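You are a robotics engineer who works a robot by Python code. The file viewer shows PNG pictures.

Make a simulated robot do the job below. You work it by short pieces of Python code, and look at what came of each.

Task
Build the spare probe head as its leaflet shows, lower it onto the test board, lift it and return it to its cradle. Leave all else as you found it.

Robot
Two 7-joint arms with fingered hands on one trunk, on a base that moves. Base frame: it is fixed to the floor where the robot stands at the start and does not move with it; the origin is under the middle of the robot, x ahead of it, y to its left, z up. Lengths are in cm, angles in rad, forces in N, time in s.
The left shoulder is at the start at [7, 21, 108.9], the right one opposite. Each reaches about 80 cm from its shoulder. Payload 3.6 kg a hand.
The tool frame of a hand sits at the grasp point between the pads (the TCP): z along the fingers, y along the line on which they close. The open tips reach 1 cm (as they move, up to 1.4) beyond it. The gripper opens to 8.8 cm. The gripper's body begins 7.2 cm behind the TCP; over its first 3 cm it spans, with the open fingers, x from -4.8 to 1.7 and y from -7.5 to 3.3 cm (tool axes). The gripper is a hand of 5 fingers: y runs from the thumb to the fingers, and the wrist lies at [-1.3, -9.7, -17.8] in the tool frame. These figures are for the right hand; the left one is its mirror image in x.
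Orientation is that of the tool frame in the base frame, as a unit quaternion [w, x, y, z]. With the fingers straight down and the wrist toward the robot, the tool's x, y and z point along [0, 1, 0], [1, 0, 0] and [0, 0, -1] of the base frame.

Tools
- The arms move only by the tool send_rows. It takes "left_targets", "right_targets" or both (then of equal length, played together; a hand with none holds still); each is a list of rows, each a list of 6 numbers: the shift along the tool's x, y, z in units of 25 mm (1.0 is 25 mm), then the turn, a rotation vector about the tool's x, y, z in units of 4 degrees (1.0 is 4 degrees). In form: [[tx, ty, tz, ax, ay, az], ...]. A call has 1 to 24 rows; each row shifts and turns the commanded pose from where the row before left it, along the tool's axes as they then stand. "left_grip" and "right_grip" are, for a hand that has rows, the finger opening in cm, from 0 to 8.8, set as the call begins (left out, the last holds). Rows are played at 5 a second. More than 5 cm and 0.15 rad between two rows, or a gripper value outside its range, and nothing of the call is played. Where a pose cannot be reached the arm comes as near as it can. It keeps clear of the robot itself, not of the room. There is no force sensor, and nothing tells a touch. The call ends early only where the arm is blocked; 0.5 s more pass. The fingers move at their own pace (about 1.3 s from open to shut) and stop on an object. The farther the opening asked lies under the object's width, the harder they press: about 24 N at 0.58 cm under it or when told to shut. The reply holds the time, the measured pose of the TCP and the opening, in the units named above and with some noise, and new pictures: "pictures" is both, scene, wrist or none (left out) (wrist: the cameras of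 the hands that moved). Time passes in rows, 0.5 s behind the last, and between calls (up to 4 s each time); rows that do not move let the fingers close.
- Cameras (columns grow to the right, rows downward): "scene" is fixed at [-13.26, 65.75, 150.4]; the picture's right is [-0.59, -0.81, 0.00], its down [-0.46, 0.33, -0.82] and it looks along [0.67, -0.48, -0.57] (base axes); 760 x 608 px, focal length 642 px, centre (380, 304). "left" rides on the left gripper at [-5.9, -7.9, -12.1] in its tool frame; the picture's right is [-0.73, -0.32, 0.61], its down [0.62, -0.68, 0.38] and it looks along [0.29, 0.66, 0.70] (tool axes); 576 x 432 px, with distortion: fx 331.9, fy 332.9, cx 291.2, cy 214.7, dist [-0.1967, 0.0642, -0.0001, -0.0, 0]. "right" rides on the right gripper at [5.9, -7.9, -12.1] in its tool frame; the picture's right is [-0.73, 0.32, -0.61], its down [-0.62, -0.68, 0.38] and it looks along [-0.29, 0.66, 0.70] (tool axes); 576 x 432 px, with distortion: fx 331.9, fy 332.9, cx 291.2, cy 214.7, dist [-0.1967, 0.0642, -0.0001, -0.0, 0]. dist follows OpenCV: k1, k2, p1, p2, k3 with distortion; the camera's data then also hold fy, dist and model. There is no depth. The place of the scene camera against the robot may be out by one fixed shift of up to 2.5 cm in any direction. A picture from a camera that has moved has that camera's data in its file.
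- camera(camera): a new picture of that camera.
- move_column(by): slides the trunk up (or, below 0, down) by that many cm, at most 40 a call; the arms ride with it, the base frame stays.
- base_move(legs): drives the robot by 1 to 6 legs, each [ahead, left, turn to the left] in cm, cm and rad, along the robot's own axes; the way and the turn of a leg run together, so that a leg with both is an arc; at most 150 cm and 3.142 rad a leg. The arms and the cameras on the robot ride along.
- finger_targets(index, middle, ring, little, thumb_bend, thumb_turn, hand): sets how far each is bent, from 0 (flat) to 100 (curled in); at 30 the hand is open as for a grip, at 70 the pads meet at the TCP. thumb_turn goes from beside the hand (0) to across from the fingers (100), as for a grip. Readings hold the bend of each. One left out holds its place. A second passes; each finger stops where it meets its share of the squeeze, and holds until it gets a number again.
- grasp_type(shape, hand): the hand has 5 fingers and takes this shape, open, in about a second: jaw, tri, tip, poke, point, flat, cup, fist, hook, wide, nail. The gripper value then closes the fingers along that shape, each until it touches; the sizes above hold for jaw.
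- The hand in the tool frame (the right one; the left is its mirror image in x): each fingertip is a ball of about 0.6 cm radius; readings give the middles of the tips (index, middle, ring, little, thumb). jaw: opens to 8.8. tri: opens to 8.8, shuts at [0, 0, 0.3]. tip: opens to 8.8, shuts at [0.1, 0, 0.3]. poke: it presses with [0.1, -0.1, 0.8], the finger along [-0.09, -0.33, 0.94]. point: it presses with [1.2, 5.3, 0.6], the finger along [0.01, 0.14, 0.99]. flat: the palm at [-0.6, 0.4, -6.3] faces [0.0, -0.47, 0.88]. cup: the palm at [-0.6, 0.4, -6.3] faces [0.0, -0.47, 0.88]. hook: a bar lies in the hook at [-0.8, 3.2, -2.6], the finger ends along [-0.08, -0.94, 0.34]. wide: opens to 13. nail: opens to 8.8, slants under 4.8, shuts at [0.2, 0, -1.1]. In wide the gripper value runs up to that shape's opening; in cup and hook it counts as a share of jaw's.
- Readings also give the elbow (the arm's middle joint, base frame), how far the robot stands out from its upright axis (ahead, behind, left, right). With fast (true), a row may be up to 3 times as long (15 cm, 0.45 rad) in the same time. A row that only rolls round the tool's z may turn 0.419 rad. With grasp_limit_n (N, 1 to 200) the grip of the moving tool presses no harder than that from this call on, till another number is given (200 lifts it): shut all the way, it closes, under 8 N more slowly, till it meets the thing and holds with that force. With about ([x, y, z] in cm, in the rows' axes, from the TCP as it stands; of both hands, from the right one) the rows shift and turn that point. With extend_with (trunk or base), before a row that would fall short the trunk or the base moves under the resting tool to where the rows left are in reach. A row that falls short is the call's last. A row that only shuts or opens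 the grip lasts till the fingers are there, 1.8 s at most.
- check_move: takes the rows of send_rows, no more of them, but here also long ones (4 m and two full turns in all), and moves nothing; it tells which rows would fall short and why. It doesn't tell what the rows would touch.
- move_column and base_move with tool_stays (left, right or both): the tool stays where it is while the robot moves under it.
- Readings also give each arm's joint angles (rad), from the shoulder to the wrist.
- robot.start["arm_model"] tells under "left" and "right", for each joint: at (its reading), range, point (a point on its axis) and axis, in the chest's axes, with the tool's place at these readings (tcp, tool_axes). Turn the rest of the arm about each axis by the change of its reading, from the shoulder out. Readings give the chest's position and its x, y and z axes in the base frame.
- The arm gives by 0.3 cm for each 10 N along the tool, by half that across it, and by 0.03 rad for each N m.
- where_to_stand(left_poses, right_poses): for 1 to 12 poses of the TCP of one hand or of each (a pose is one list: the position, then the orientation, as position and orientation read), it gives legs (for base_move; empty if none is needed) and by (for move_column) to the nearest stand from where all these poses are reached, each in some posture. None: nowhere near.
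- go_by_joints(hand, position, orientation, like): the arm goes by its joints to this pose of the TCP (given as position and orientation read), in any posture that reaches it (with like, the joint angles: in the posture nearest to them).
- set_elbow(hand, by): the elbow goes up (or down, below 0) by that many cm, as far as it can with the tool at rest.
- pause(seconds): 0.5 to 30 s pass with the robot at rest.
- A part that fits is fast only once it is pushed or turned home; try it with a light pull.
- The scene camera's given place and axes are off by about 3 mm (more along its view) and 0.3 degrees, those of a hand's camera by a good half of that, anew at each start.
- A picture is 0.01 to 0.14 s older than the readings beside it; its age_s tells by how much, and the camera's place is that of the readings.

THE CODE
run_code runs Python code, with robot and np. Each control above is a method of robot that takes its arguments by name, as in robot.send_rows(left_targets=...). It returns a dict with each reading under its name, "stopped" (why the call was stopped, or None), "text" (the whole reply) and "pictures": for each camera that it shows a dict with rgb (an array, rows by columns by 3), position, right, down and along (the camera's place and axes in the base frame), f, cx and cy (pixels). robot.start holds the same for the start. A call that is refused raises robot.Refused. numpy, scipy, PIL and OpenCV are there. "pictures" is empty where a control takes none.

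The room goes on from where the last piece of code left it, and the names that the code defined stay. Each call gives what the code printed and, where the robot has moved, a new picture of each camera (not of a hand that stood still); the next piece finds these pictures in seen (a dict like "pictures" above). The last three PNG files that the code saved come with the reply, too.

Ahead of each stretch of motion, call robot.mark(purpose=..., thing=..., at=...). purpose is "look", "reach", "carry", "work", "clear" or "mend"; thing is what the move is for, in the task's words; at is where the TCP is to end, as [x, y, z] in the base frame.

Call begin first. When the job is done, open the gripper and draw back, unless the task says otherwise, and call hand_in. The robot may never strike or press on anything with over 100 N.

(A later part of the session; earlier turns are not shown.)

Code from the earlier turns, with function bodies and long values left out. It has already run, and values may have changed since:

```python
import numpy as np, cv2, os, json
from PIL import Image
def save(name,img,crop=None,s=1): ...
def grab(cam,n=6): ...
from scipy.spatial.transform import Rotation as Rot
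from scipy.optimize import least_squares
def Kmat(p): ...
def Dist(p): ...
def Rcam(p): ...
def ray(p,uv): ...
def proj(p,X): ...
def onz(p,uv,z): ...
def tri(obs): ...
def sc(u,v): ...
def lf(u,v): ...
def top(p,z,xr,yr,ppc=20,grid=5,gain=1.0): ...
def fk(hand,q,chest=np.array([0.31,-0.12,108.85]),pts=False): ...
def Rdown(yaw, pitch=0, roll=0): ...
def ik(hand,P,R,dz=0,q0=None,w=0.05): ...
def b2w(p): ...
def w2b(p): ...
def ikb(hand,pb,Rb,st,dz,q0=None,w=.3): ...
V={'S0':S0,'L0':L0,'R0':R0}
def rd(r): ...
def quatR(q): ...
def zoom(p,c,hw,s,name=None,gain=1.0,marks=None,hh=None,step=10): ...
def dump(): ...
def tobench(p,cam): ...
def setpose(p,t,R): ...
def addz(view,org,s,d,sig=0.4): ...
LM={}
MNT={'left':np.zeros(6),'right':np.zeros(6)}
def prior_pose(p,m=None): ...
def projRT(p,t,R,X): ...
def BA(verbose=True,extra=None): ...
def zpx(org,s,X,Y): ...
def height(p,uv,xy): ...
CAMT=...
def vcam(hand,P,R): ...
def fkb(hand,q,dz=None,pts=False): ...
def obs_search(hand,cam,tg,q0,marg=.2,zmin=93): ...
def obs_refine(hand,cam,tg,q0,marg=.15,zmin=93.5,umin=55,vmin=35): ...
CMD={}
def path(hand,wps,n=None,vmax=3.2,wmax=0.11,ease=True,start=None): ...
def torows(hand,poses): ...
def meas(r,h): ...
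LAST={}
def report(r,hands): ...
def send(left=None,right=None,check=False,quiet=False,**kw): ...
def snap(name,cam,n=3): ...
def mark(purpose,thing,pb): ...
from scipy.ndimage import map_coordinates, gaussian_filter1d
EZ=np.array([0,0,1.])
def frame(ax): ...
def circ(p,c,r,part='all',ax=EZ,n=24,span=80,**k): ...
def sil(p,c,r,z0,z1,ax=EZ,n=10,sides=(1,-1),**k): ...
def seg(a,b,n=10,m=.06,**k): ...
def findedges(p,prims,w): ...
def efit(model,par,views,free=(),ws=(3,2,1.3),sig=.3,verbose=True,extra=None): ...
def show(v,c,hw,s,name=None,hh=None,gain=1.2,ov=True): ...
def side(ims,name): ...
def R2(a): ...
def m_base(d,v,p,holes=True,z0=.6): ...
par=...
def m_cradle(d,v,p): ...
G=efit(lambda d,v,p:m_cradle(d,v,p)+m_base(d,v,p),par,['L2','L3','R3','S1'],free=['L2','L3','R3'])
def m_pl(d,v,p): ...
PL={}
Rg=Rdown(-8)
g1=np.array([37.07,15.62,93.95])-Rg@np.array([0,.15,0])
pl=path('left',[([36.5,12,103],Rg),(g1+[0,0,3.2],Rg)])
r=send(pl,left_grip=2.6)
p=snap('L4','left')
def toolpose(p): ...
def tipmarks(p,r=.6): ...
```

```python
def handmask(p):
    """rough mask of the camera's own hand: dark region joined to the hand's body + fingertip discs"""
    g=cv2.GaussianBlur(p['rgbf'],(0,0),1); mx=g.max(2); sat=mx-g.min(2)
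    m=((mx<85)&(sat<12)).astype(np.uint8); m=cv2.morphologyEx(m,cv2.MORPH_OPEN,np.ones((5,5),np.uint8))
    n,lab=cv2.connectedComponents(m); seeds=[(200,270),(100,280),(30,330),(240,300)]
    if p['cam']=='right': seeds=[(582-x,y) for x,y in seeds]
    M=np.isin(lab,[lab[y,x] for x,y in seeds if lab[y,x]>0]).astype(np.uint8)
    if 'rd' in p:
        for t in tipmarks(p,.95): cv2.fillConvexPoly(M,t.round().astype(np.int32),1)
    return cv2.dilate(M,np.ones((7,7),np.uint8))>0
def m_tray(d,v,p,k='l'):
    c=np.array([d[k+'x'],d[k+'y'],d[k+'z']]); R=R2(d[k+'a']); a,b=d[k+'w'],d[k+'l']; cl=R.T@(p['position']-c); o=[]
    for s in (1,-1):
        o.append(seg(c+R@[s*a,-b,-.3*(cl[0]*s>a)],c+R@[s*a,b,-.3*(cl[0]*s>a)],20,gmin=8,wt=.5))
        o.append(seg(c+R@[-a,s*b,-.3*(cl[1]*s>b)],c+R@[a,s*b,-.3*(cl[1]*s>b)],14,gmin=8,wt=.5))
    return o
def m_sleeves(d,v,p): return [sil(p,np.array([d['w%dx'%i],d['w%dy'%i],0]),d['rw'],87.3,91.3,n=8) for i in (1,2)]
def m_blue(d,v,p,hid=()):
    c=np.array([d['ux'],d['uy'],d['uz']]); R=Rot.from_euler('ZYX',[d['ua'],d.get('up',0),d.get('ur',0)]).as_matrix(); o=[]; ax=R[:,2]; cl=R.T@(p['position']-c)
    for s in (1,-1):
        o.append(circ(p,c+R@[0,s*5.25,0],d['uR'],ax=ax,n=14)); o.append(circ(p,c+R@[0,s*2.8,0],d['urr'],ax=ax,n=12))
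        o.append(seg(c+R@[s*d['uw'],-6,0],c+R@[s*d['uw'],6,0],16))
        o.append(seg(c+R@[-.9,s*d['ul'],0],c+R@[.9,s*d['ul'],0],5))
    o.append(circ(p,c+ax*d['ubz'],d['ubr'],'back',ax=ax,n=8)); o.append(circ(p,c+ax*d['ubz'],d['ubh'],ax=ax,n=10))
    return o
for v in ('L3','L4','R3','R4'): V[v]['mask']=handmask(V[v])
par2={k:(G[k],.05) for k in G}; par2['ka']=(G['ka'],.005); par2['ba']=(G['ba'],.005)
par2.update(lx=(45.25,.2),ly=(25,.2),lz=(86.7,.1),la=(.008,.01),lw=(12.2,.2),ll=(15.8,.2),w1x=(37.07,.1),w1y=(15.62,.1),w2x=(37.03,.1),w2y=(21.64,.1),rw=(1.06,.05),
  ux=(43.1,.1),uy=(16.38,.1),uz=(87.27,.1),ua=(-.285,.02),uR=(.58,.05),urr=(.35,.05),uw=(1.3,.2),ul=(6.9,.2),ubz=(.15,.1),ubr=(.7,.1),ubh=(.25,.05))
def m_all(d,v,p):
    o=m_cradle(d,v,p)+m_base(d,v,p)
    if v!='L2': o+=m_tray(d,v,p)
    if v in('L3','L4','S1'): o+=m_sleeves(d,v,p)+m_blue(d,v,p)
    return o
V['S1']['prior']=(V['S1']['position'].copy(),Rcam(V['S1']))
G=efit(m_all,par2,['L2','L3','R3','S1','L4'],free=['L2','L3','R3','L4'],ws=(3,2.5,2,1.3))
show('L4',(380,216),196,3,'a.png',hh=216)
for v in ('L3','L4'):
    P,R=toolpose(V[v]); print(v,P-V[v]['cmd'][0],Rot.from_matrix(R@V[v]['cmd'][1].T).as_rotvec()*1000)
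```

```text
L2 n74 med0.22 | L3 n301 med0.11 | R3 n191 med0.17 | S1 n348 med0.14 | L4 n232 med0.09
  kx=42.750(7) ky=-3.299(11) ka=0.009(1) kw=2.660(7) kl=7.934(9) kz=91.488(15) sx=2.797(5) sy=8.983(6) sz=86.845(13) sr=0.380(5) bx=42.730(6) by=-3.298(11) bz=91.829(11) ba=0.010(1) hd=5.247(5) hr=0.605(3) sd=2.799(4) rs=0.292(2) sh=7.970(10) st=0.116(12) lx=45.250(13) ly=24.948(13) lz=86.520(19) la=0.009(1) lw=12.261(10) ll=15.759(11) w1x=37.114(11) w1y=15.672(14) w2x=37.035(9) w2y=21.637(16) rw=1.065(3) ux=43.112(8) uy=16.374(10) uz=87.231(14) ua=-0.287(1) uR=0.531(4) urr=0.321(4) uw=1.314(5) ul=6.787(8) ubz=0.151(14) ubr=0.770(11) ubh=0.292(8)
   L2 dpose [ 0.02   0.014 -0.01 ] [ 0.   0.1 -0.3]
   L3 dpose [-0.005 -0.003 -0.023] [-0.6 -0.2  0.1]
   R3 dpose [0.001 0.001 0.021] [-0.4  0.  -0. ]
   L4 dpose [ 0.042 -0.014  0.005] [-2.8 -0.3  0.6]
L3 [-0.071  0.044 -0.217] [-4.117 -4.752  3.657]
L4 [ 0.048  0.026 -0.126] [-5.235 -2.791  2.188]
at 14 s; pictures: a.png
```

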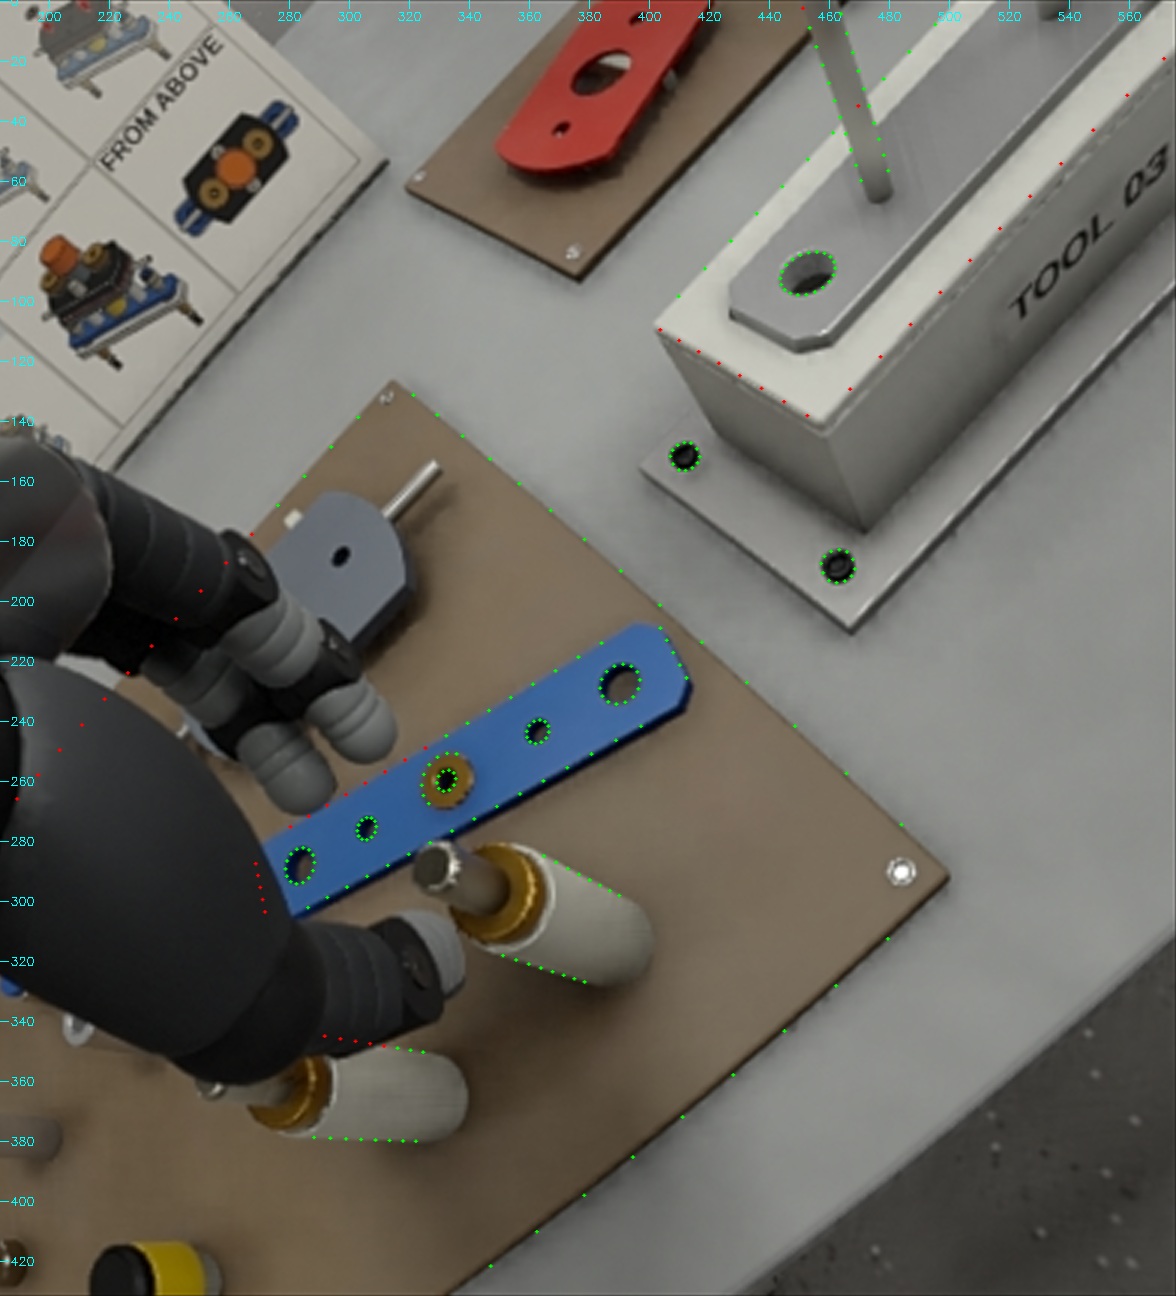

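```python
def hold(h,n=1): return [CMD[h]]*n
def moveby(h,d,n=None,**k): return path(h,[CMD[h][0]+np.array(d,float)],n=n,**k)
r=send(path('left',[np.array([36.88,15.62,94.05])],n=4))
r=send(hold('left'),left_grip=0,grasp_limit_n=15); print(r['left_fingertips'],r['left_bend'])
p=snap('L5','left'); snap('R5','right')
side([zoom(p,(315,280),60,7,gain=1.4,marks=tipmarks(p)),zoom(V['R5'],(90,60),60,7,gain=1.4)],'a.png')
```

```text
left cmd [36.88 15.62 94.05] err [-0.173 -0.116 -0.15 ] rot mrad [-1. -3.  3.] w 2.72 mg 0.19 j4 chest z 125.04
left cmd [36.88 15.62 94.05] err [-0.154 -0.07  -0.16 ] rot mrad [-1. -3.  3.] w 0.25 mg 0.19 j4 chest z 125.03
[[-0.74, 0.15, 0.13], [0.81, 1.08, 0.41], [2.07, -0.6, -4.97], [2.93, -0.71, -5.56], [-0.24, -0.33, 0.05]] [72.0, 65.0, 98.0, 99.0, 72.0, 100.0]
at 18 s; pictures: scene, left, a.png
```

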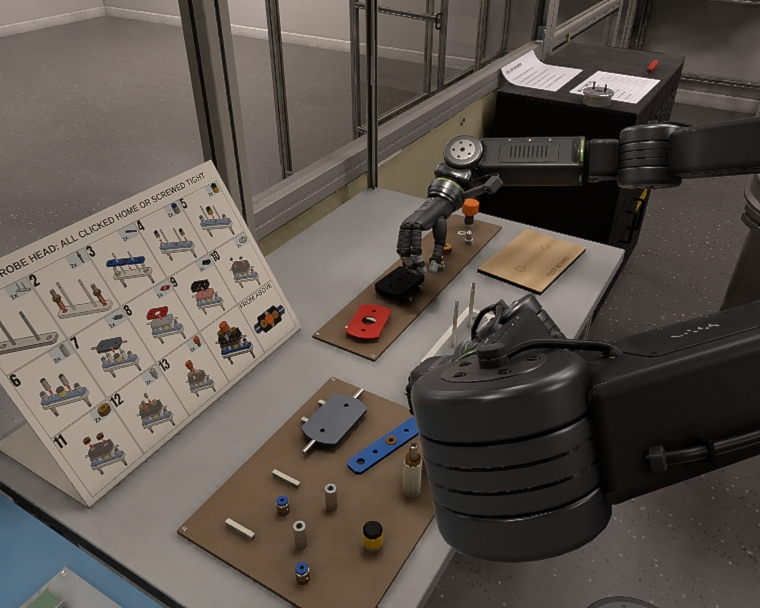

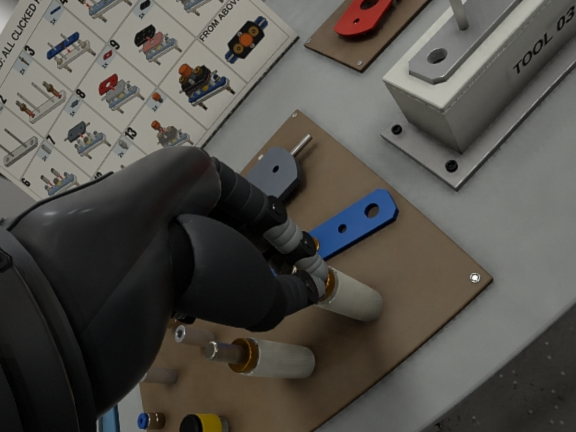

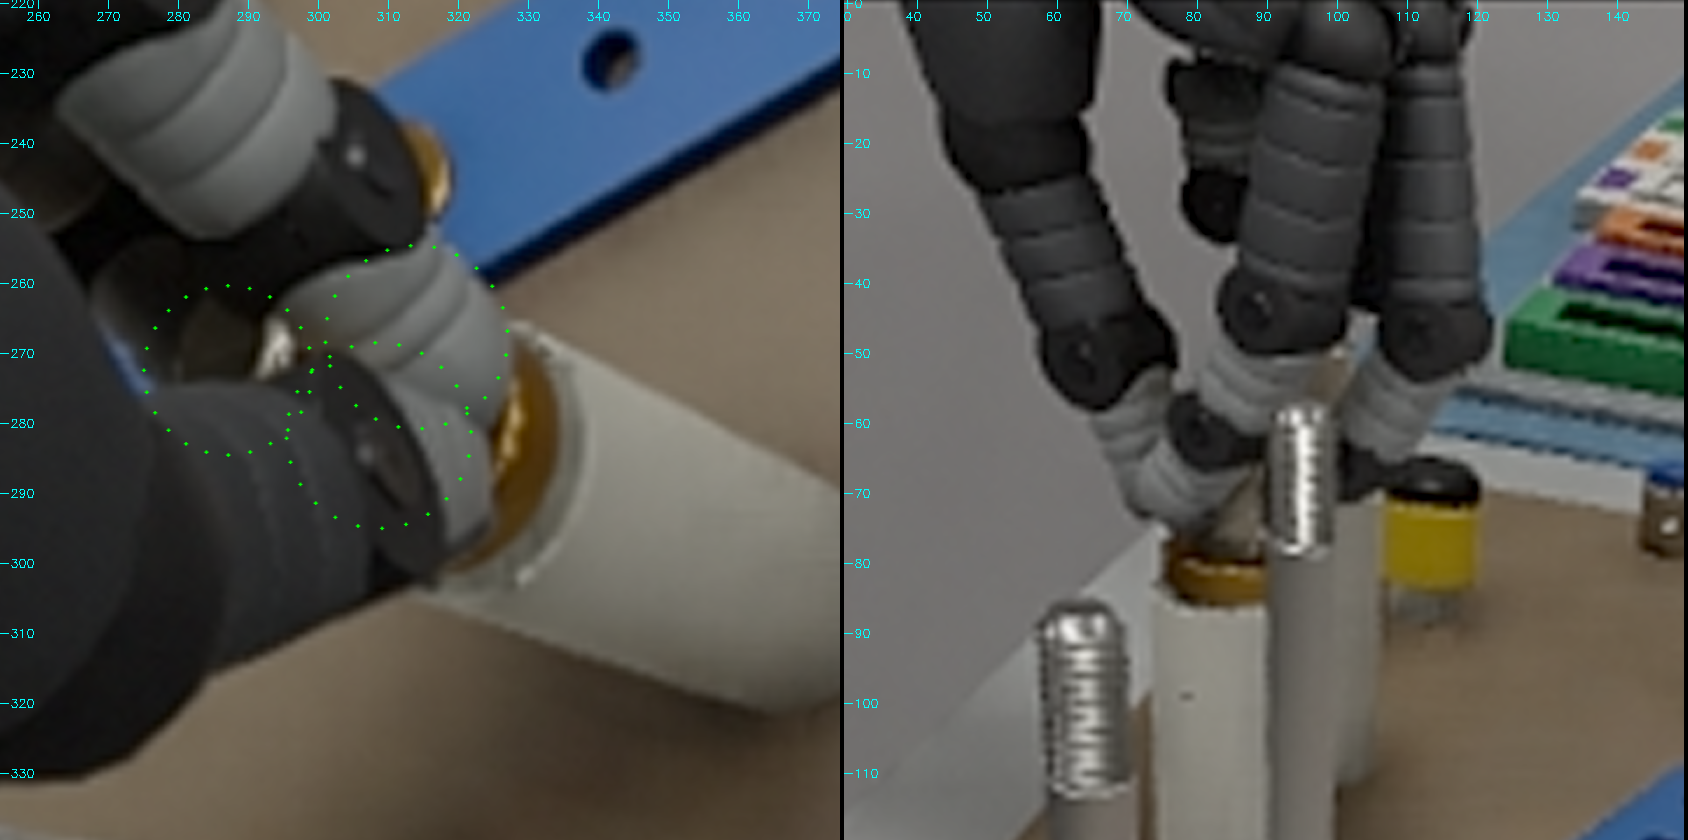

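```python
FIX={k:(v,0) for k,v in G.items()}
def loc(v,model,verbose=True,ws=(3,2,1.3)):
    V[v]['mask']=handmask(V[v]); efit(model,{k:(x,0) for k,x in G.items()},[v],free=[v],ws=ws,verbose=verbose)
    P,R=toolpose(V[v]); 
    if verbose: print('   tool',P,'-cmd',P-V[v]['cmd'][0],(Rot.from_matrix(R@V[v]['cmd'][1].T).as_rotvec()*1000).round(1))
    return P,R
mL=lambda d,v,p:m_cradle(d,v,p)+m_base(d,v,p)+m_tray(d,v,p)+m_sleeves(d,v,p)+m_blue(d,v,p)
P,R=loc('L5',mL)
print('stem in tool',(np.array([37.08,15.64,93.6])-P)@R)
V['R5']['prior']=(V['R3']['position'].copy(),Rcam(V['R3'])); setpose(V['R5'],*V['R5']['prior'])
loc('R5',lambda d,v,p:m_cradle(d,v,p)+m_base(d,v,p)+m_tray(d,v,p))
c=np.array([37.08,15.64,0])
def plm(p): return [(proj(p,circ(p,c+EZ*z,r)['P']),(255,0,0)) for z,r in ((94.55,.42),(92.55,.9))]
tips=np.array([P+R@np.array(f) for f in LAST['left_fingertips']]); print(tips)
def balls(p,cs,r=.6):
    o=[]
    for c in cs:
        e1,e2,_=frame(c-p['position']); a=np.linspace(0,2*np.pi,24,endpoint=False); o.append(proj(p,c+r*(np.outer(np.cos(a),e1)+np.outer(np.sin(a),e2))))
    return o
side([zoom(V['L5'],(305,275),40,10,gain=1.7,marks=plm(V['L5'])),zoom(V['R5'],(90,60),40,10,gain=1.5,marks=plm(V['R5'])+balls(V['R5'],tips[[0,1,4]]))],'a.png')
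```

```text
L5 n155 med0.52
   L5 dpose [0. 0. 0.] [ 0. -0.  0.]
   tool [36.795 15.572 93.939] -cmd [-0.085 -0.048 -0.111] [-2.6 -3.6  3.1]
stem in tool [0.107 0.272 0.34 ]
R5 n186 med0.36
   R5 dpose [0. 0. 0.] [ 0. -0. -0.]
   tool [ 53.745 -12.619  95.214] -cmd [-0.345  0.086  0.201] [-4.1 -1.6  0.5]
[[36.843 14.818 93.811]
 [37.976 16.226 93.531]
 [36.464 17.717 98.902]
 [36.47  18.585 99.49 ]
 [36.435 15.379 93.888]]
at 18 s; pictures: a.png
```

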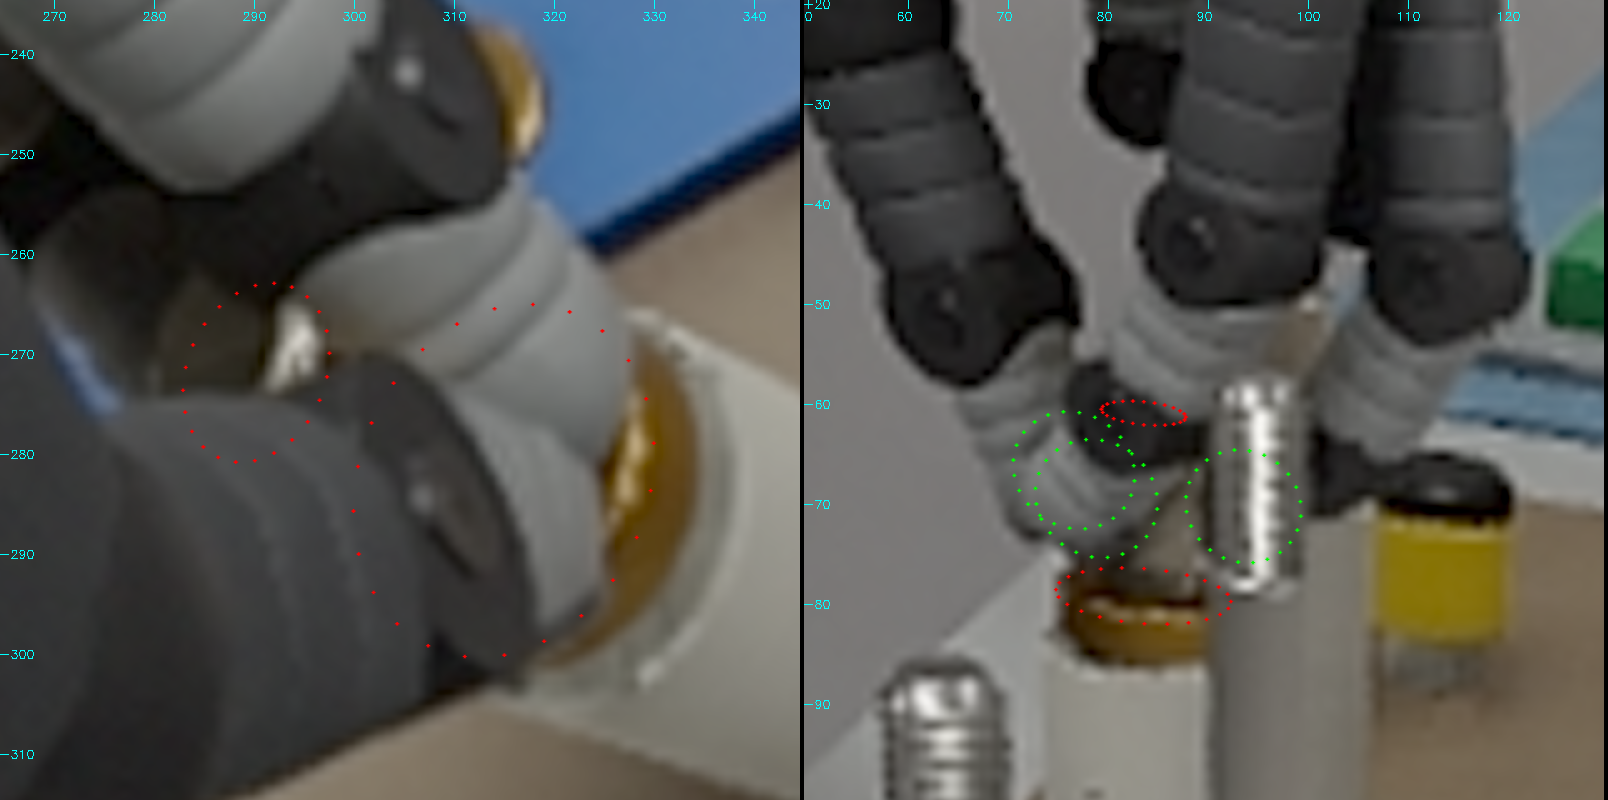

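```python
import scipy.optimize as so
class _S: pass
def gn(res,x,args=(),iters=8,**k):
    x=np.array(x,float); r=res(x,*args); lam=1e-4
    for it in range(iters):
        J=np.empty((len(r),len(x)))
        for i in range(len(x)):
            e=np.zeros(len(x)); e[i]=1e-6; J[:,i]=(res(x+e,*args)-r)/1e-6
        H=J.T@J; g=J.T@r; okk=False
        for _ in range(8):
            dx=-np.linalg.solve(H+lam*np.diag(np.diag(H))+1e-12*np.eye(len(x)),g); r2=res(x+dx,*args)
            if r2@r2<=r@r: okk=True; break
            lam*=10
        if not okk: break
        gain=r@r-r2@r2; x=x+dx; r=r2; lam=max(lam/10,1e-9)
        if gain<1e-3: break
    s=_S(); s.x=x; s.jac=J; s.fun=r; s.cost=r@r/2; return s
import inspect
_ls=least_squares
def efit(model,par,views,free=(),ws=(3,2,1.3),sig=.3,verbose=True,extra=None):
    keys=[k for k,v in par.items() if v[1]>0]; d0={k:v[0] for k,v in par.items()}; nk=len(keys)
    sd=np.array([par[k][1] for k in keys]); m0=np.array([d0[k] for k in keys],float)
    pri={v:V[v].get('prior') or prior_pose(V[v]) for v in free}
    x=np.concatenate([m0]+[np.r_[V[v]['position']-pri[v][0],Rot.from_matrix(Rcam(V[v])@pri[v][1].T).as_rotvec()] for v in free])
    def unpack(x):
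        d=dict(d0); d.update(zip(keys,x[:nk]))
        for i,v in enumerate(free):
            e=x[nk+6*i:nk+6*i+6]; setpose(V[v],pri[v][0]+e[:3],cv2.Rodrigues(e[3:].copy())[0]@pri[v][1])
        return d
    def res(x,E,split=False):
        d=unpack(x); r=[]
        for v in views:
            p=V[v]; P=np.vstack([q['P'] for q in model(d,v,p)]); uv,nn,wt=E[v]; m=wt>0
            r.append(((projRT(p,p['position'],np.stack([p['right'],p['down'],p['along']],1),P[m])-uv[m])*nn[m]).sum(1)*(1 if split else wt[m]/sig))
        if split: return r
        r=np.concatenate(r); r=np.sign(r)*np.sqrt(2.25*np.log1p(r*r/2.25))
        pr=[(x[:nk]-m0)/sd]+[x[nk+6*i:nk+6*i+6]/(np.array([1.5]*3+[.005]*3) if V[v]['cam']=='scene' else np.array([V[v].get('sp',.08)]*3+[V[v].get('sr',.002)]*3)) for i,v in enumerate(free)]
        if extra: pr.append(np.atleast_1d(extra(d)))
        return np.concatenate([r]+pr)
    for w in ws:
        d=unpack(x); E={v:findedges(V[v],model(d,v,V[v]),w) for v in views}
        s=gn(res,x,args=(E,),iters=10); x=s.x
    rr=res(x,E,True); d=unpack(x)
    er=np.sqrt(np.diag(np.linalg.pinv(s.jac.T@s.jac)))
    if verbose:
        print(' | '.join('%s n%d med%.2f'%(v,len(r),np.median(np.abs(r)) if len(r) else 0) for v,r in zip(views,rr)))
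        if keys: print('  '+' '.join('%s=%.3f(%.0f)'%(k,d[k],er[i]*1000) for i,k in enumerate(keys)))
        for i,v in enumerate(free): print('  ',v,'dpose',x[nk+6*i:nk+6*i+3],(x[nk+6*i+3:nk+6*i+6]*1000).round(1))
    for v in views: V[v]['last']=(proj(V[v],np.vstack([q['P'] for q in model(d,v,V[v])])),E[v][2]>0)
    return d
P,R=loc('L5',mL)
V['R5']['sp']=.05;V['R5']['sr']=.001
loc('R5',lambda d,v,p:m_cradle(d,v,p)+m_base(d,v,p)+m_tray(d,v,p))
top_=onz(V['L5'],(287.5,269),94.55)[0]; print('stem top',top_,'in tool',(top_-P)@R,'nominal in tool',(np.array([37.08,15.64,93.6])-P)@R)
tips=np.array([P+R@np.array(f) for f in LAST['left_fingertips']]); print(tips)
side([zoom(V['L5'],(305,275),40,10,gain=1.7,marks=plm(V['L5'])),zoom(V['R5'],(90,60),40,10,gain=1.5,marks=plm(V['R5'])+balls(V['R5'],tips[[0,1,4]]))],'a.png')
```

```text
L5 n163 med0.12
   L5 dpose [ 0.089  0.101 -0.043] [-1.9  1.  -1.4]
   tool [36.878 15.638 93.878] -cmd [-0.002  0.018 -0.172] [-4.4 -2.6  1.6]
R5 n189 med0.20
   R5 dpose [0.015 0.038 0.012] [0.1 0.3 0.1]
   tool [ 53.755 -12.579  95.226] -cmd [-0.335  0.126  0.212] [-4.  -1.3  0.6]
stem top [37.331 15.721 94.55 ] in tool [ 0.141  0.439 -0.671] nominal in tool [0.031 0.199 0.279]
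[[36.926 14.884 93.752]
 [38.061 16.29  93.468]
 [36.556 17.793 98.838]
 [36.564 18.663 99.424]
 [36.519 15.446 93.828]]
at 18 s; pictures: a.png
```

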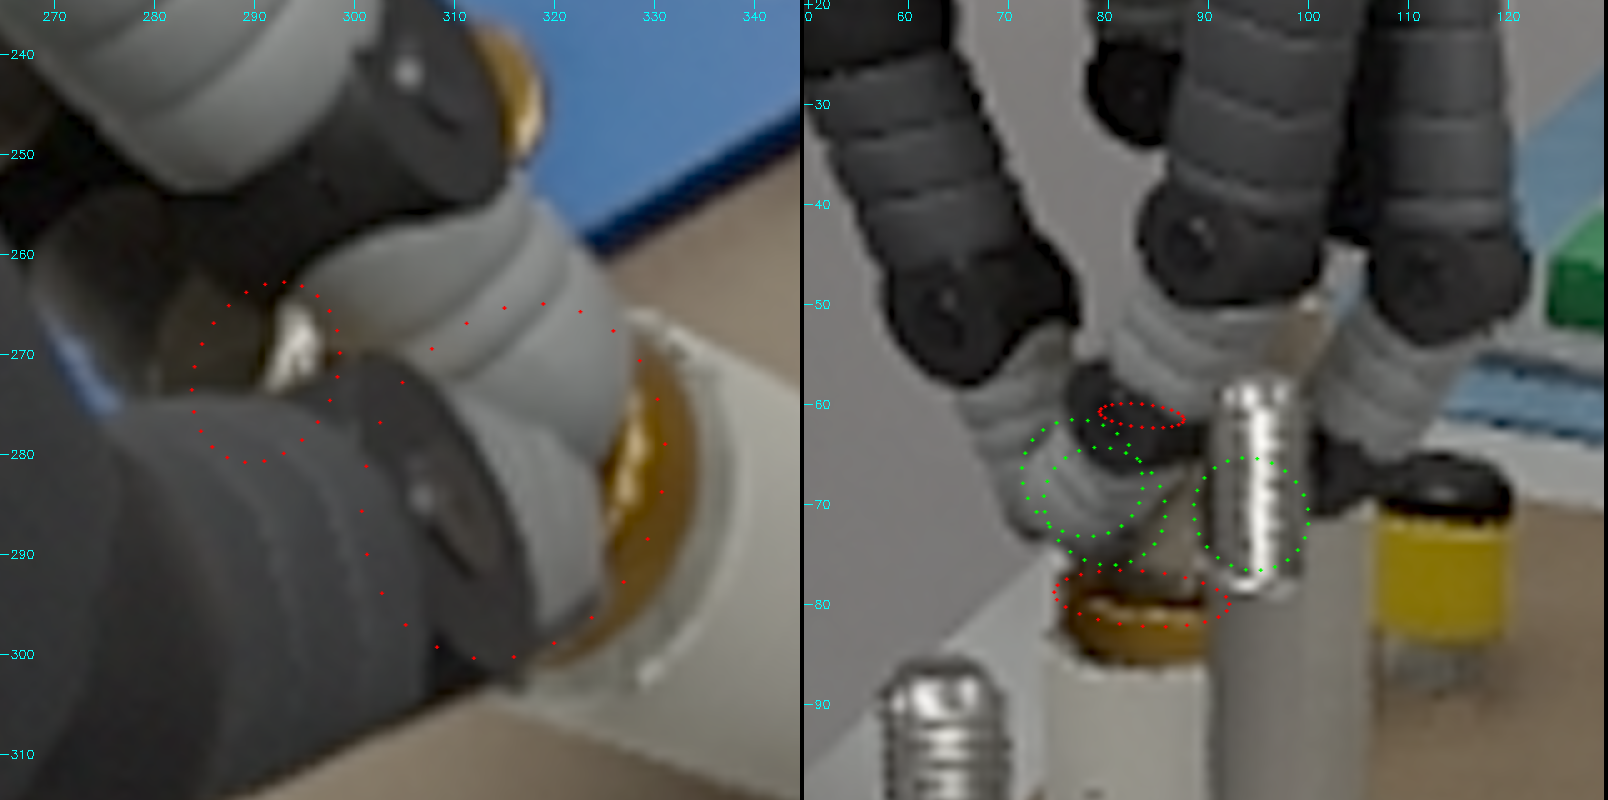

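```python
mark('carry','first plunger to the left hole of the base plate',[42.68,1.95,93.7])
r=send(moveby('left',[-0.05,0,2.8],n=4)); print(r['left_fingertips'],r['left_bend'])
p=snap('L6','left'); snap('R6','right')
side([zoom(p,(325,285),60,7,gain=1.4),zoom(V['R6'],(90,60),60,7,gain=1.4)],'a.png')
```

```text
left cmd [36.83 15.62 96.85] err [ 0.11 -0.05 -0.08] rot mrad [ 1. -2. -4.] w 0.24 mg 0.15 j4 chest z 125.03
[[-0.67, 0.09, 0.09], [0.74, 1.2, 0.37], [2.12, -0.38, -5.61], [3.1, -0.41, -5.83], [-0.08, -0.19, 0.1]] [72.0, 64.0, 100.0, 100.0, 73.0, 100.0]
at 20 s; pictures: scene, left, a.png
```

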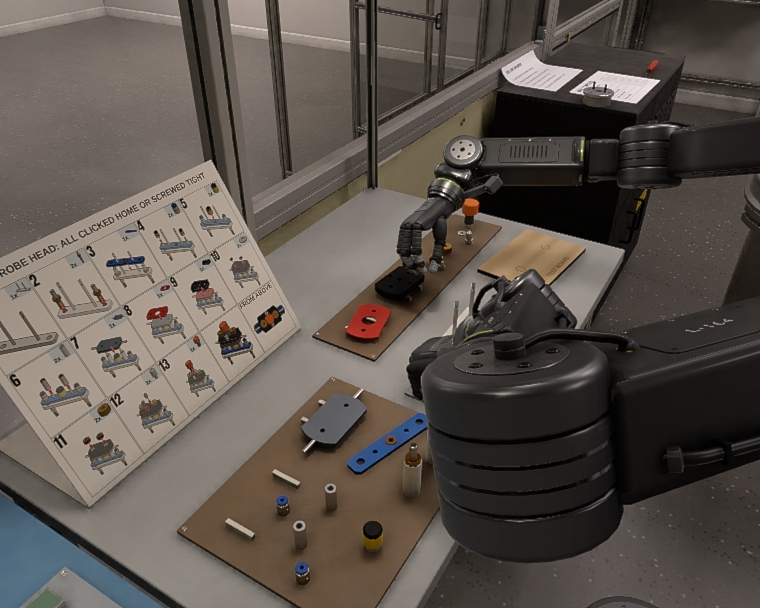

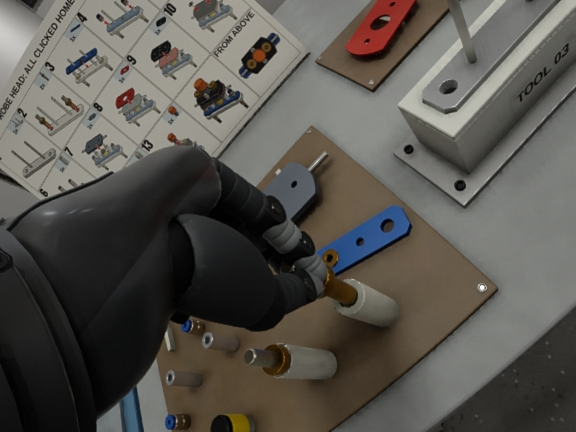

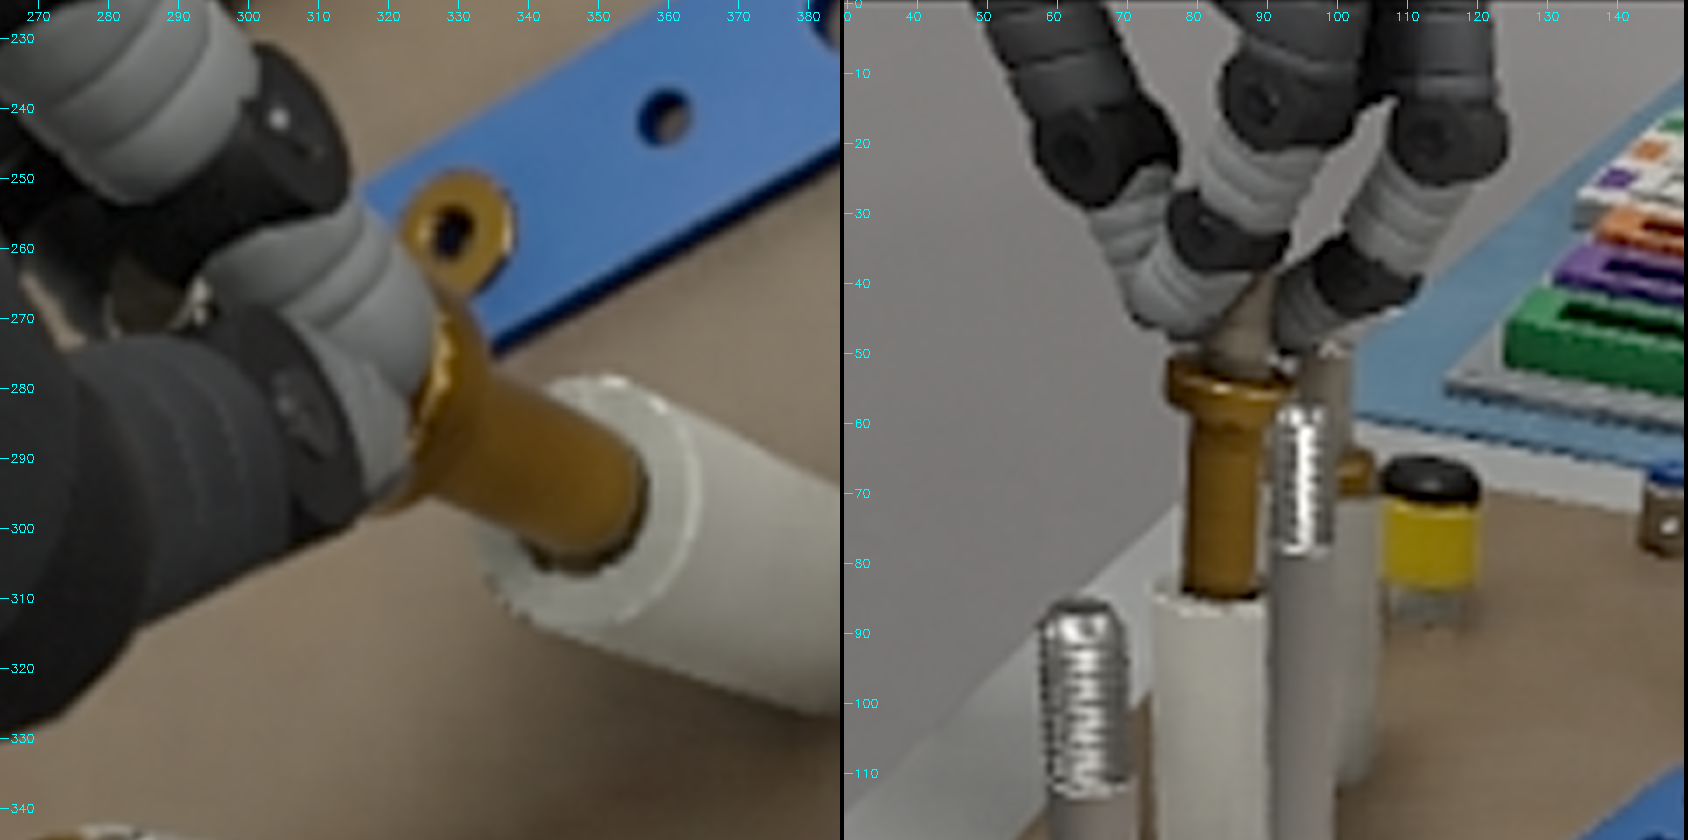

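```python
HL=np.array([G['bx'],G['by'],G['bz']])+R2(G['ba'])@[0,5.25,0]; HR=np.array([G['bx'],G['by'],G['bz']])+R2(G['ba'])@[0,-5.25,0]
SL=np.array([G['bx'],G['by'],G['bz']])+R2(G['ba'])@[0,2.8,0]; SR=np.array([G['bx'],G['by'],G['bz']])+R2(G['ba'])@[0,-2.8,0]
print(HL,HR,SL,SR)
R1=Rdown(0)
pl=path('left',[np.array([36.83,15.62,100.3])],n=4,ease=False)
pl+=path('left',[([38,13,101.5],Rg),([41.8,4.5,101.2],R1),([42.3,2.1,100.3],R1)],n=11,start=pl[-1])
r=send(pl,grasp_limit_n=9); print(r['left_fingertips'],r['left_bend'])
p=snap('L7','left'); snap('R7','right')
side([zoom(p,(340,295),65,6,gain=1.4),zoom(V['R7'],(100,90),65,6,gain=1.4,hh=90)],'a.png')
```

```text
[42.676  1.952 91.829] [42.785 -8.548 91.829] [42.701 -0.498 91.829] [42.76  -6.098 91.829]
left cmd [ 42.3   2.1 100.3] err [0.072 0.106 0.02 ] rot mrad [-7. -0. -5.] w 0.17 mg 0.20 j6 chest z 125.21
[[-0.71, 0.23, 0.16], [0.82, 1.13, 0.4], [2.12, -0.38, -5.61], [3.1, -0.41, -5.83], [-0.23, -0.25, 0.14]] [71.0, 65.0, 100.0, 100.0, 73.0, 100.0]
at 24 s; pictures: scene, left, a.png
```

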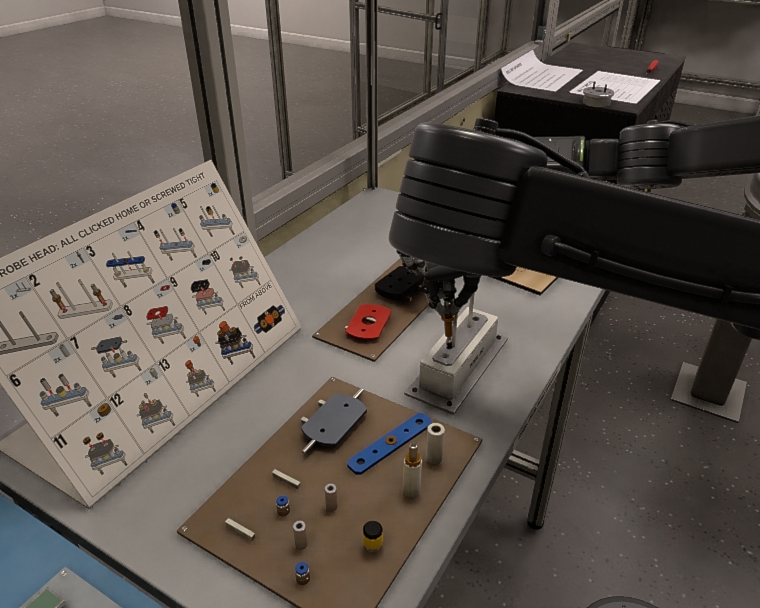

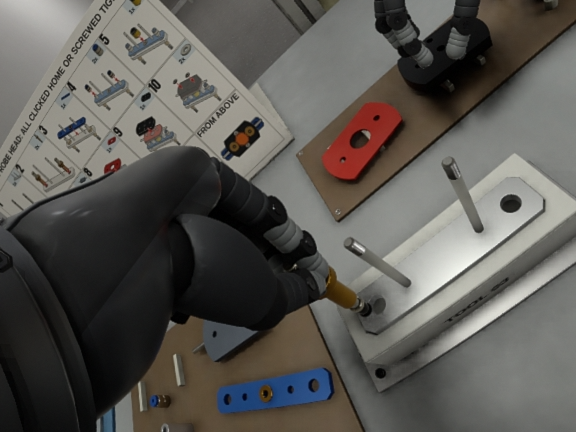

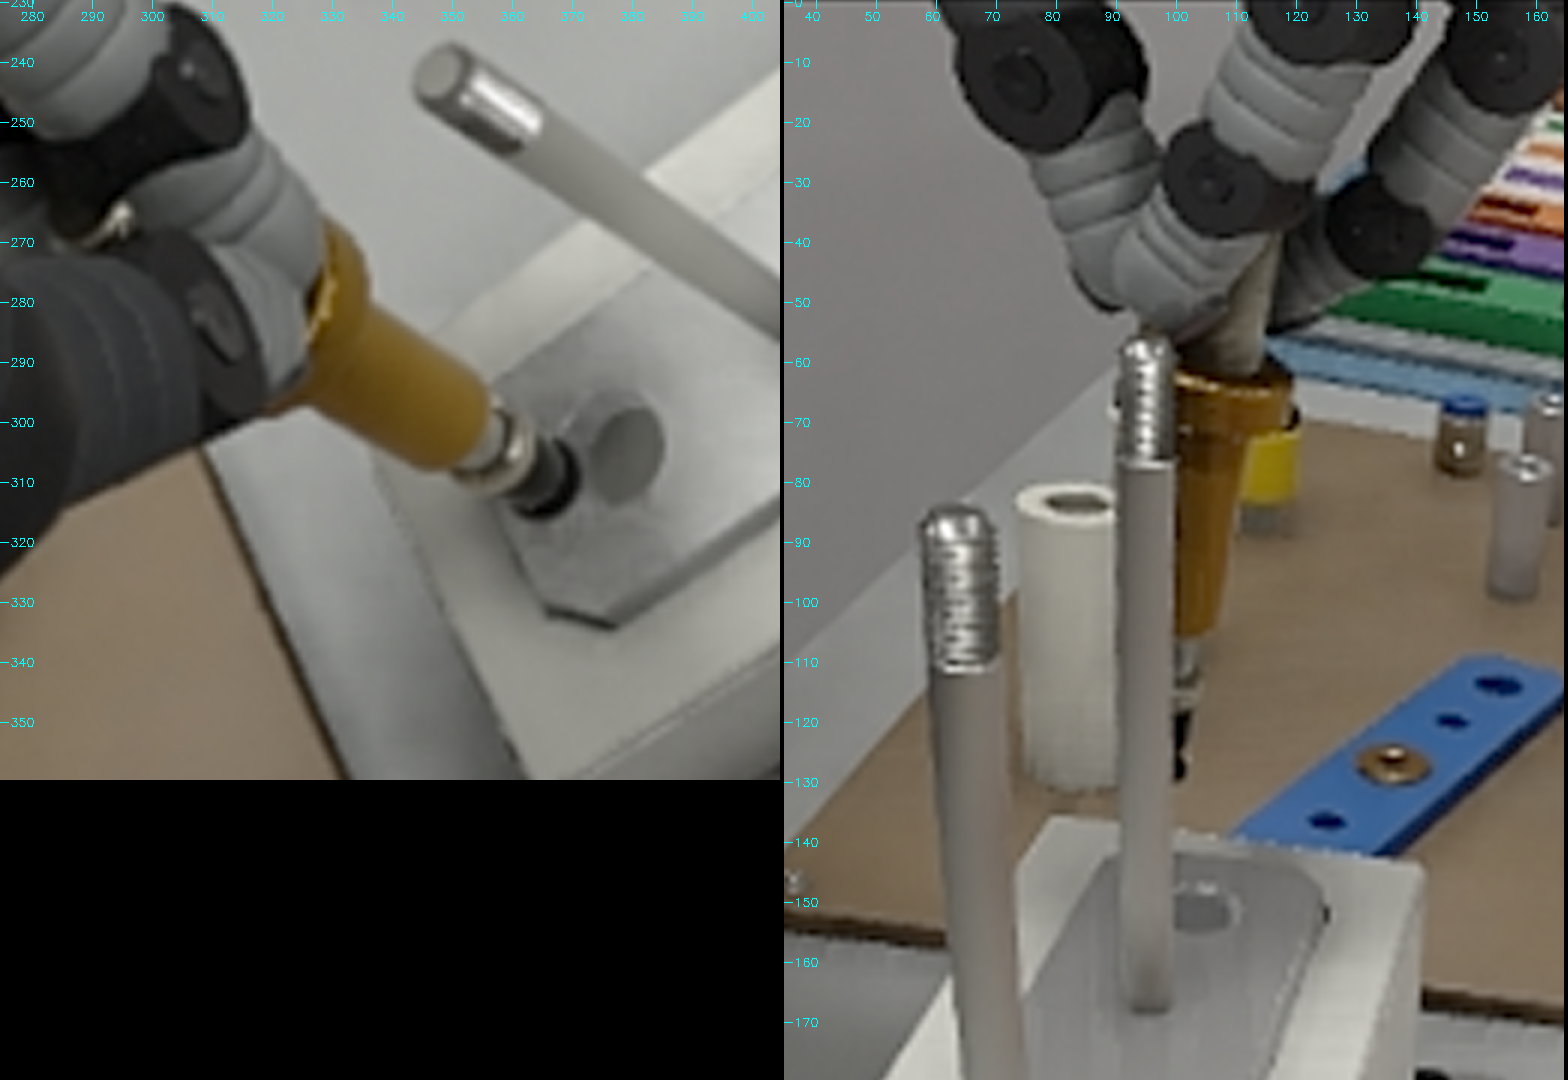

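```python
snap('S7','scene')
mC=lambda d,v,p:m_cradle(d,v,p)+m_base(d,v,p)+m_tray(d,v,p)
def locobs(v,ref,model=None,verbose=True):
    V[v]['prior']=(V[ref]['position'].copy(),Rcam(V[ref])); setpose(V[v],*V[v]['prior']); V[v]['sp']=.08; V[v]['sr']=.0015
    return loc(v,model or mC,verbose)
P,R=loc('L7',lambda d,v,p:mC(d,v,p)+m_blue(d,v,p)); locobs('R7','R5')
def axis(d): a=np.array([d['tx'],d['ty'],1.]); return a/np.linalg.norm(a)
def m_plh(d,v,p):
    c=np.array([d['x'],d['y'],d['z']]); a=axis(d); k=dict(nomask=1); o=[]
    sd=(1,) if v in HALF else (1,-1)
    o.append(sil(p,c,d['rb'],-d['lb']+.1,-1.4,ax=a,n=10,sides=sd,**k))
    o.append(circ(p,c-a*d['lb'],d['rb'],'front' if v not in HALF else (10,70),ax=a,n=7,span=60,**k))
    o.append(circ(p,c-a*d['lt'],d['rt'],'front' if v not in HALF else (30,80),ax=a,n=9,span=80,**k))
    o.append(sil(p,c,d['rc'],-.45,-.1,ax=a,n=4,sides=sd,**k))
    if p['cam']=='left': o.append(circ(p,c-a*.5,d['rc'],(40,80),ax=a,n=4,**k)); o.append(circ(p,c-a*.5,d['rc'],(-80,-40),ax=a,n=4,**k))
    if p['cam']=='right': o.append(circ(p,c-a*.5,d['rc'],(0,60),ax=a,n=5,**k))
    return o
HALF={'R7'}
tip=tri([(V['L7'],(365,309.5)),(V['R7'],(96.5,127.5))]); print(tip)
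body=tri([(V['L7'],(348,298)),(V['R7'],(100.5,104))]); print(body)
col=tri([(V['L7'],(319,281)),(V['R7'],(106,64))]); print(col)
a=(col[0]-tip[0]); print(a/a[2],np.linalg.norm(a))
pp=dict(x=(col[0][0],.2),y=(col[0][1],.2),z=(col[0][2],.2),tx=(a[0]/a[2],.05),ty=(a[1]/a[2],.05),rb=(.55,.05),lb=(3.3,.3),lt=(np.linalg.norm(a),.3),rt=(.42,.1),rc=(.9,.03))
D=efit(m_plh,pp,['L7','R7','S7'])
side([show('L7',(340,292),40,8),show('R7',(105,95),30,8,hh=45),show('S7',(450,330),22,12,hh=30)],'a.png')
```

```text
L7 n253 med0.12
   L7 dpose [ 0.015 -0.017 -0.102] [-2.8 -3.7  2.5]
   tool [ 42.338   2.158 100.224] -cmd [ 0.038  0.058 -0.076] [-7.5 -6.2 -3.8]
R7 n186 med0.23
   R7 dpose [ 0.011 -0.065 -0.07 ] [ 0.3 -0.6 -0.2]
   tool [ 53.774 -12.642  95.162] -cmd [-0.316  0.064  0.148] [-3.7 -1.8  0.5]
(array([42.097,  2.228, 93.655]), [array([-0.2, -0.1]), array([-0.2,  0.1])])
(array([42.409,  2.166, 95.653]), [array([-0.1, -0. ]), array([-0.1,  0. ])])
(array([42.686,  2.109, 98.664]), [array([-1. , -0.6]), array([-0.7,  0.5])])
[ 0.118 -0.024  1.   ] 5.044317399271558
L7 n52 med0.22 | R7 n33 med0.16 | S7 n44 med0.36
  x=42.717(6) y=2.094(7) z=98.989(11) tx=0.121(2) ty=-0.022(2) rb=0.531(4) lb=3.635(17) lt=5.362(21) rt=0.420(11) rc=0.936(5)
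at 24 s; pictures: a.png
```

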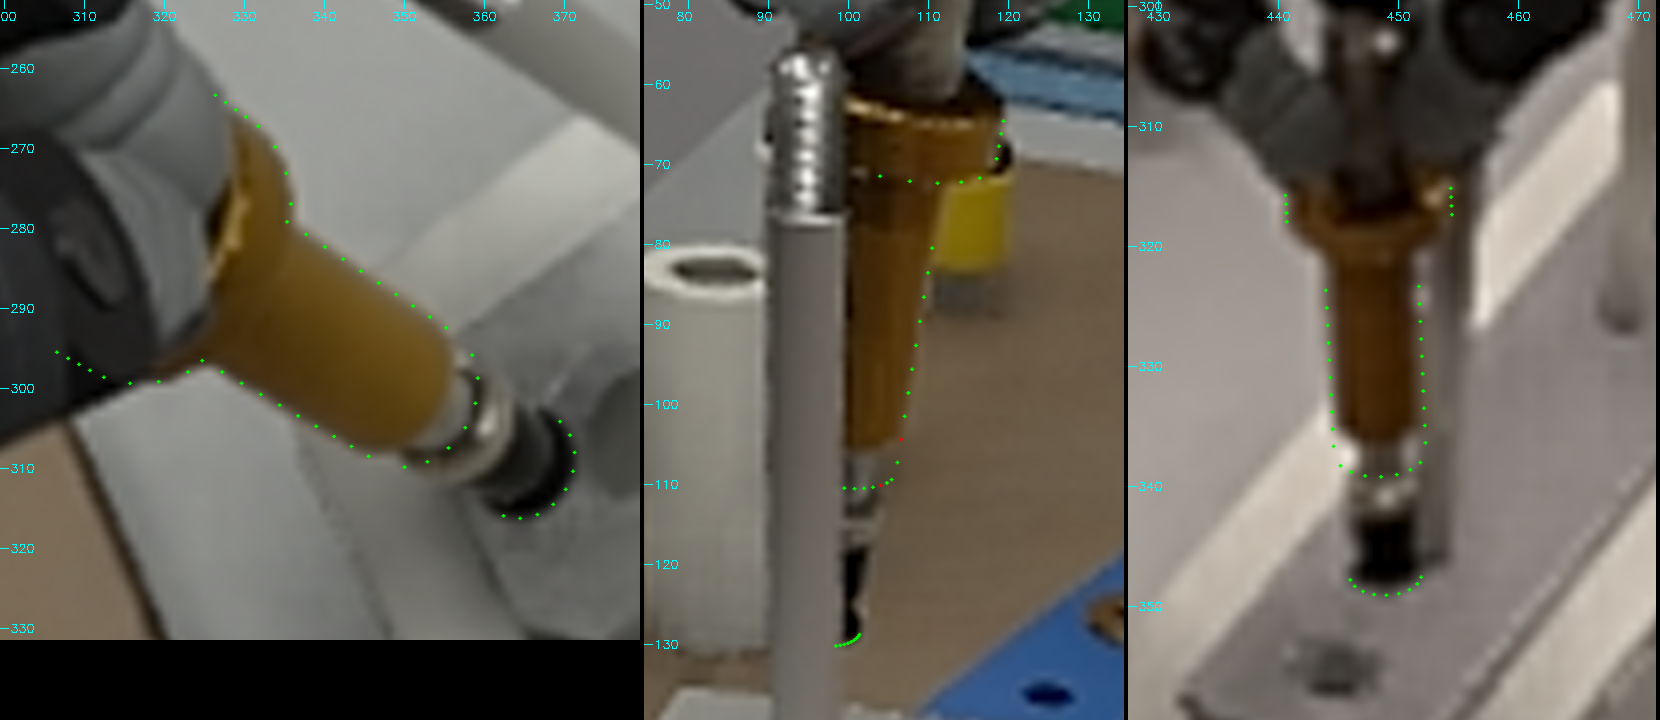

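```python
def align(h,pt,ax,target,dyaw=0):
    """commanded pose that brings point pt to target and axis ax upright"""
    w=np.cross(ax,EZ); n=np.linalg.norm(w); Q=Rot.from_rotvec(w/(n+1e-12)*np.arcsin(n)).as_matrix(); Q=R2(dyaw)@Q
    P,R=CMD[h]; return (np.array(target)+Q@(P-pt),Q@R)
a=axis(D); c=np.array([D['x'],D['y'],D['z']]); tip=c-a*5.36
T1=align('left',tip,a,HL+[0,0,.35]); print(T1[0])
r=send(path('left',[T1],n=4)); print(r['left_fingertips'])
snap('L8','left'); snap('R8','right'); snap('S8','scene')
P,R=loc('L8',lambda d,v,p:m_cradle(d,v,p)+m_base(d,v,p,holes=False)+m_tray(d,v,p)+m_blue(d,v,p)); locobs('R8','R7')
HALF={'R8'}
pp=dict(x=(HL[0],.2),y=(HL[1],.2),z=(HL[2]+.35+5.36,.2),tx=(0,.05),ty=(0,.05),rb=(.535,.02),lb=(3.25,.1),lt=(5.36,.03),rt=(.42,.02),rc=(.92,.02))
D=efit(m_plh,pp,['L8','R8','S8'])
a=axis(D); c=np.array([D['x'],D['y'],D['z']]); print('tip-hole',c-a*5.36-HL,'collar-hole',c-HL)
side([show('L8',(340,292),40,8),show('R8',(105,115),30,8,hh=55),show('S8',(446,340),22,12,hh=30)],'a.png')
```

```text
[42.104  1.986 98.79 ]
left cmd [42.104  1.986 98.79 ] err [-0.081 -0.046  0.18 ] rot mrad [ 4.  3. -2.] w 0.17 mg 0.13 j6 chest z 125.21
[[-0.71, 0.23, 0.16], [0.82, 1.13, 0.4], [2.12, -0.38, -5.61], [3.1, -0.41, -5.83], [-0.23, -0.25, 0.14]]
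L8 n218 med0.12
   L8 dpose [-0.061  0.037 -0.118] [ 0.  -2.1  3.3]
   tool [42.11   2.029 98.865] -cmd [0.006 0.044 0.075] [ 2.  -1.6 -0.3]
R8 n187 med0.24
   R8 dpose [ 0.001 -0.001 -0.002] [-0.1 -0.   0.1]
   tool [ 53.774 -12.643  95.159] -cmd [-0.315  0.062  0.146] [-3.8 -1.9  0.5]
L8 n52 med0.10 | R8 n35 med0.11 | S8 n42 med0.21
  x=42.609(7) y=1.940(6) z=97.677(14) tx=0.009(2) ty=-0.017(2) rb=0.539(3) lb=3.234(16) lt=5.340(17) rt=0.425(9) rc=0.928(6)
tip-hole [-0.115  0.081  0.489] collar-hole [-0.067 -0.012  5.848]
at 25 s; pictures: scene, left, a.png
```

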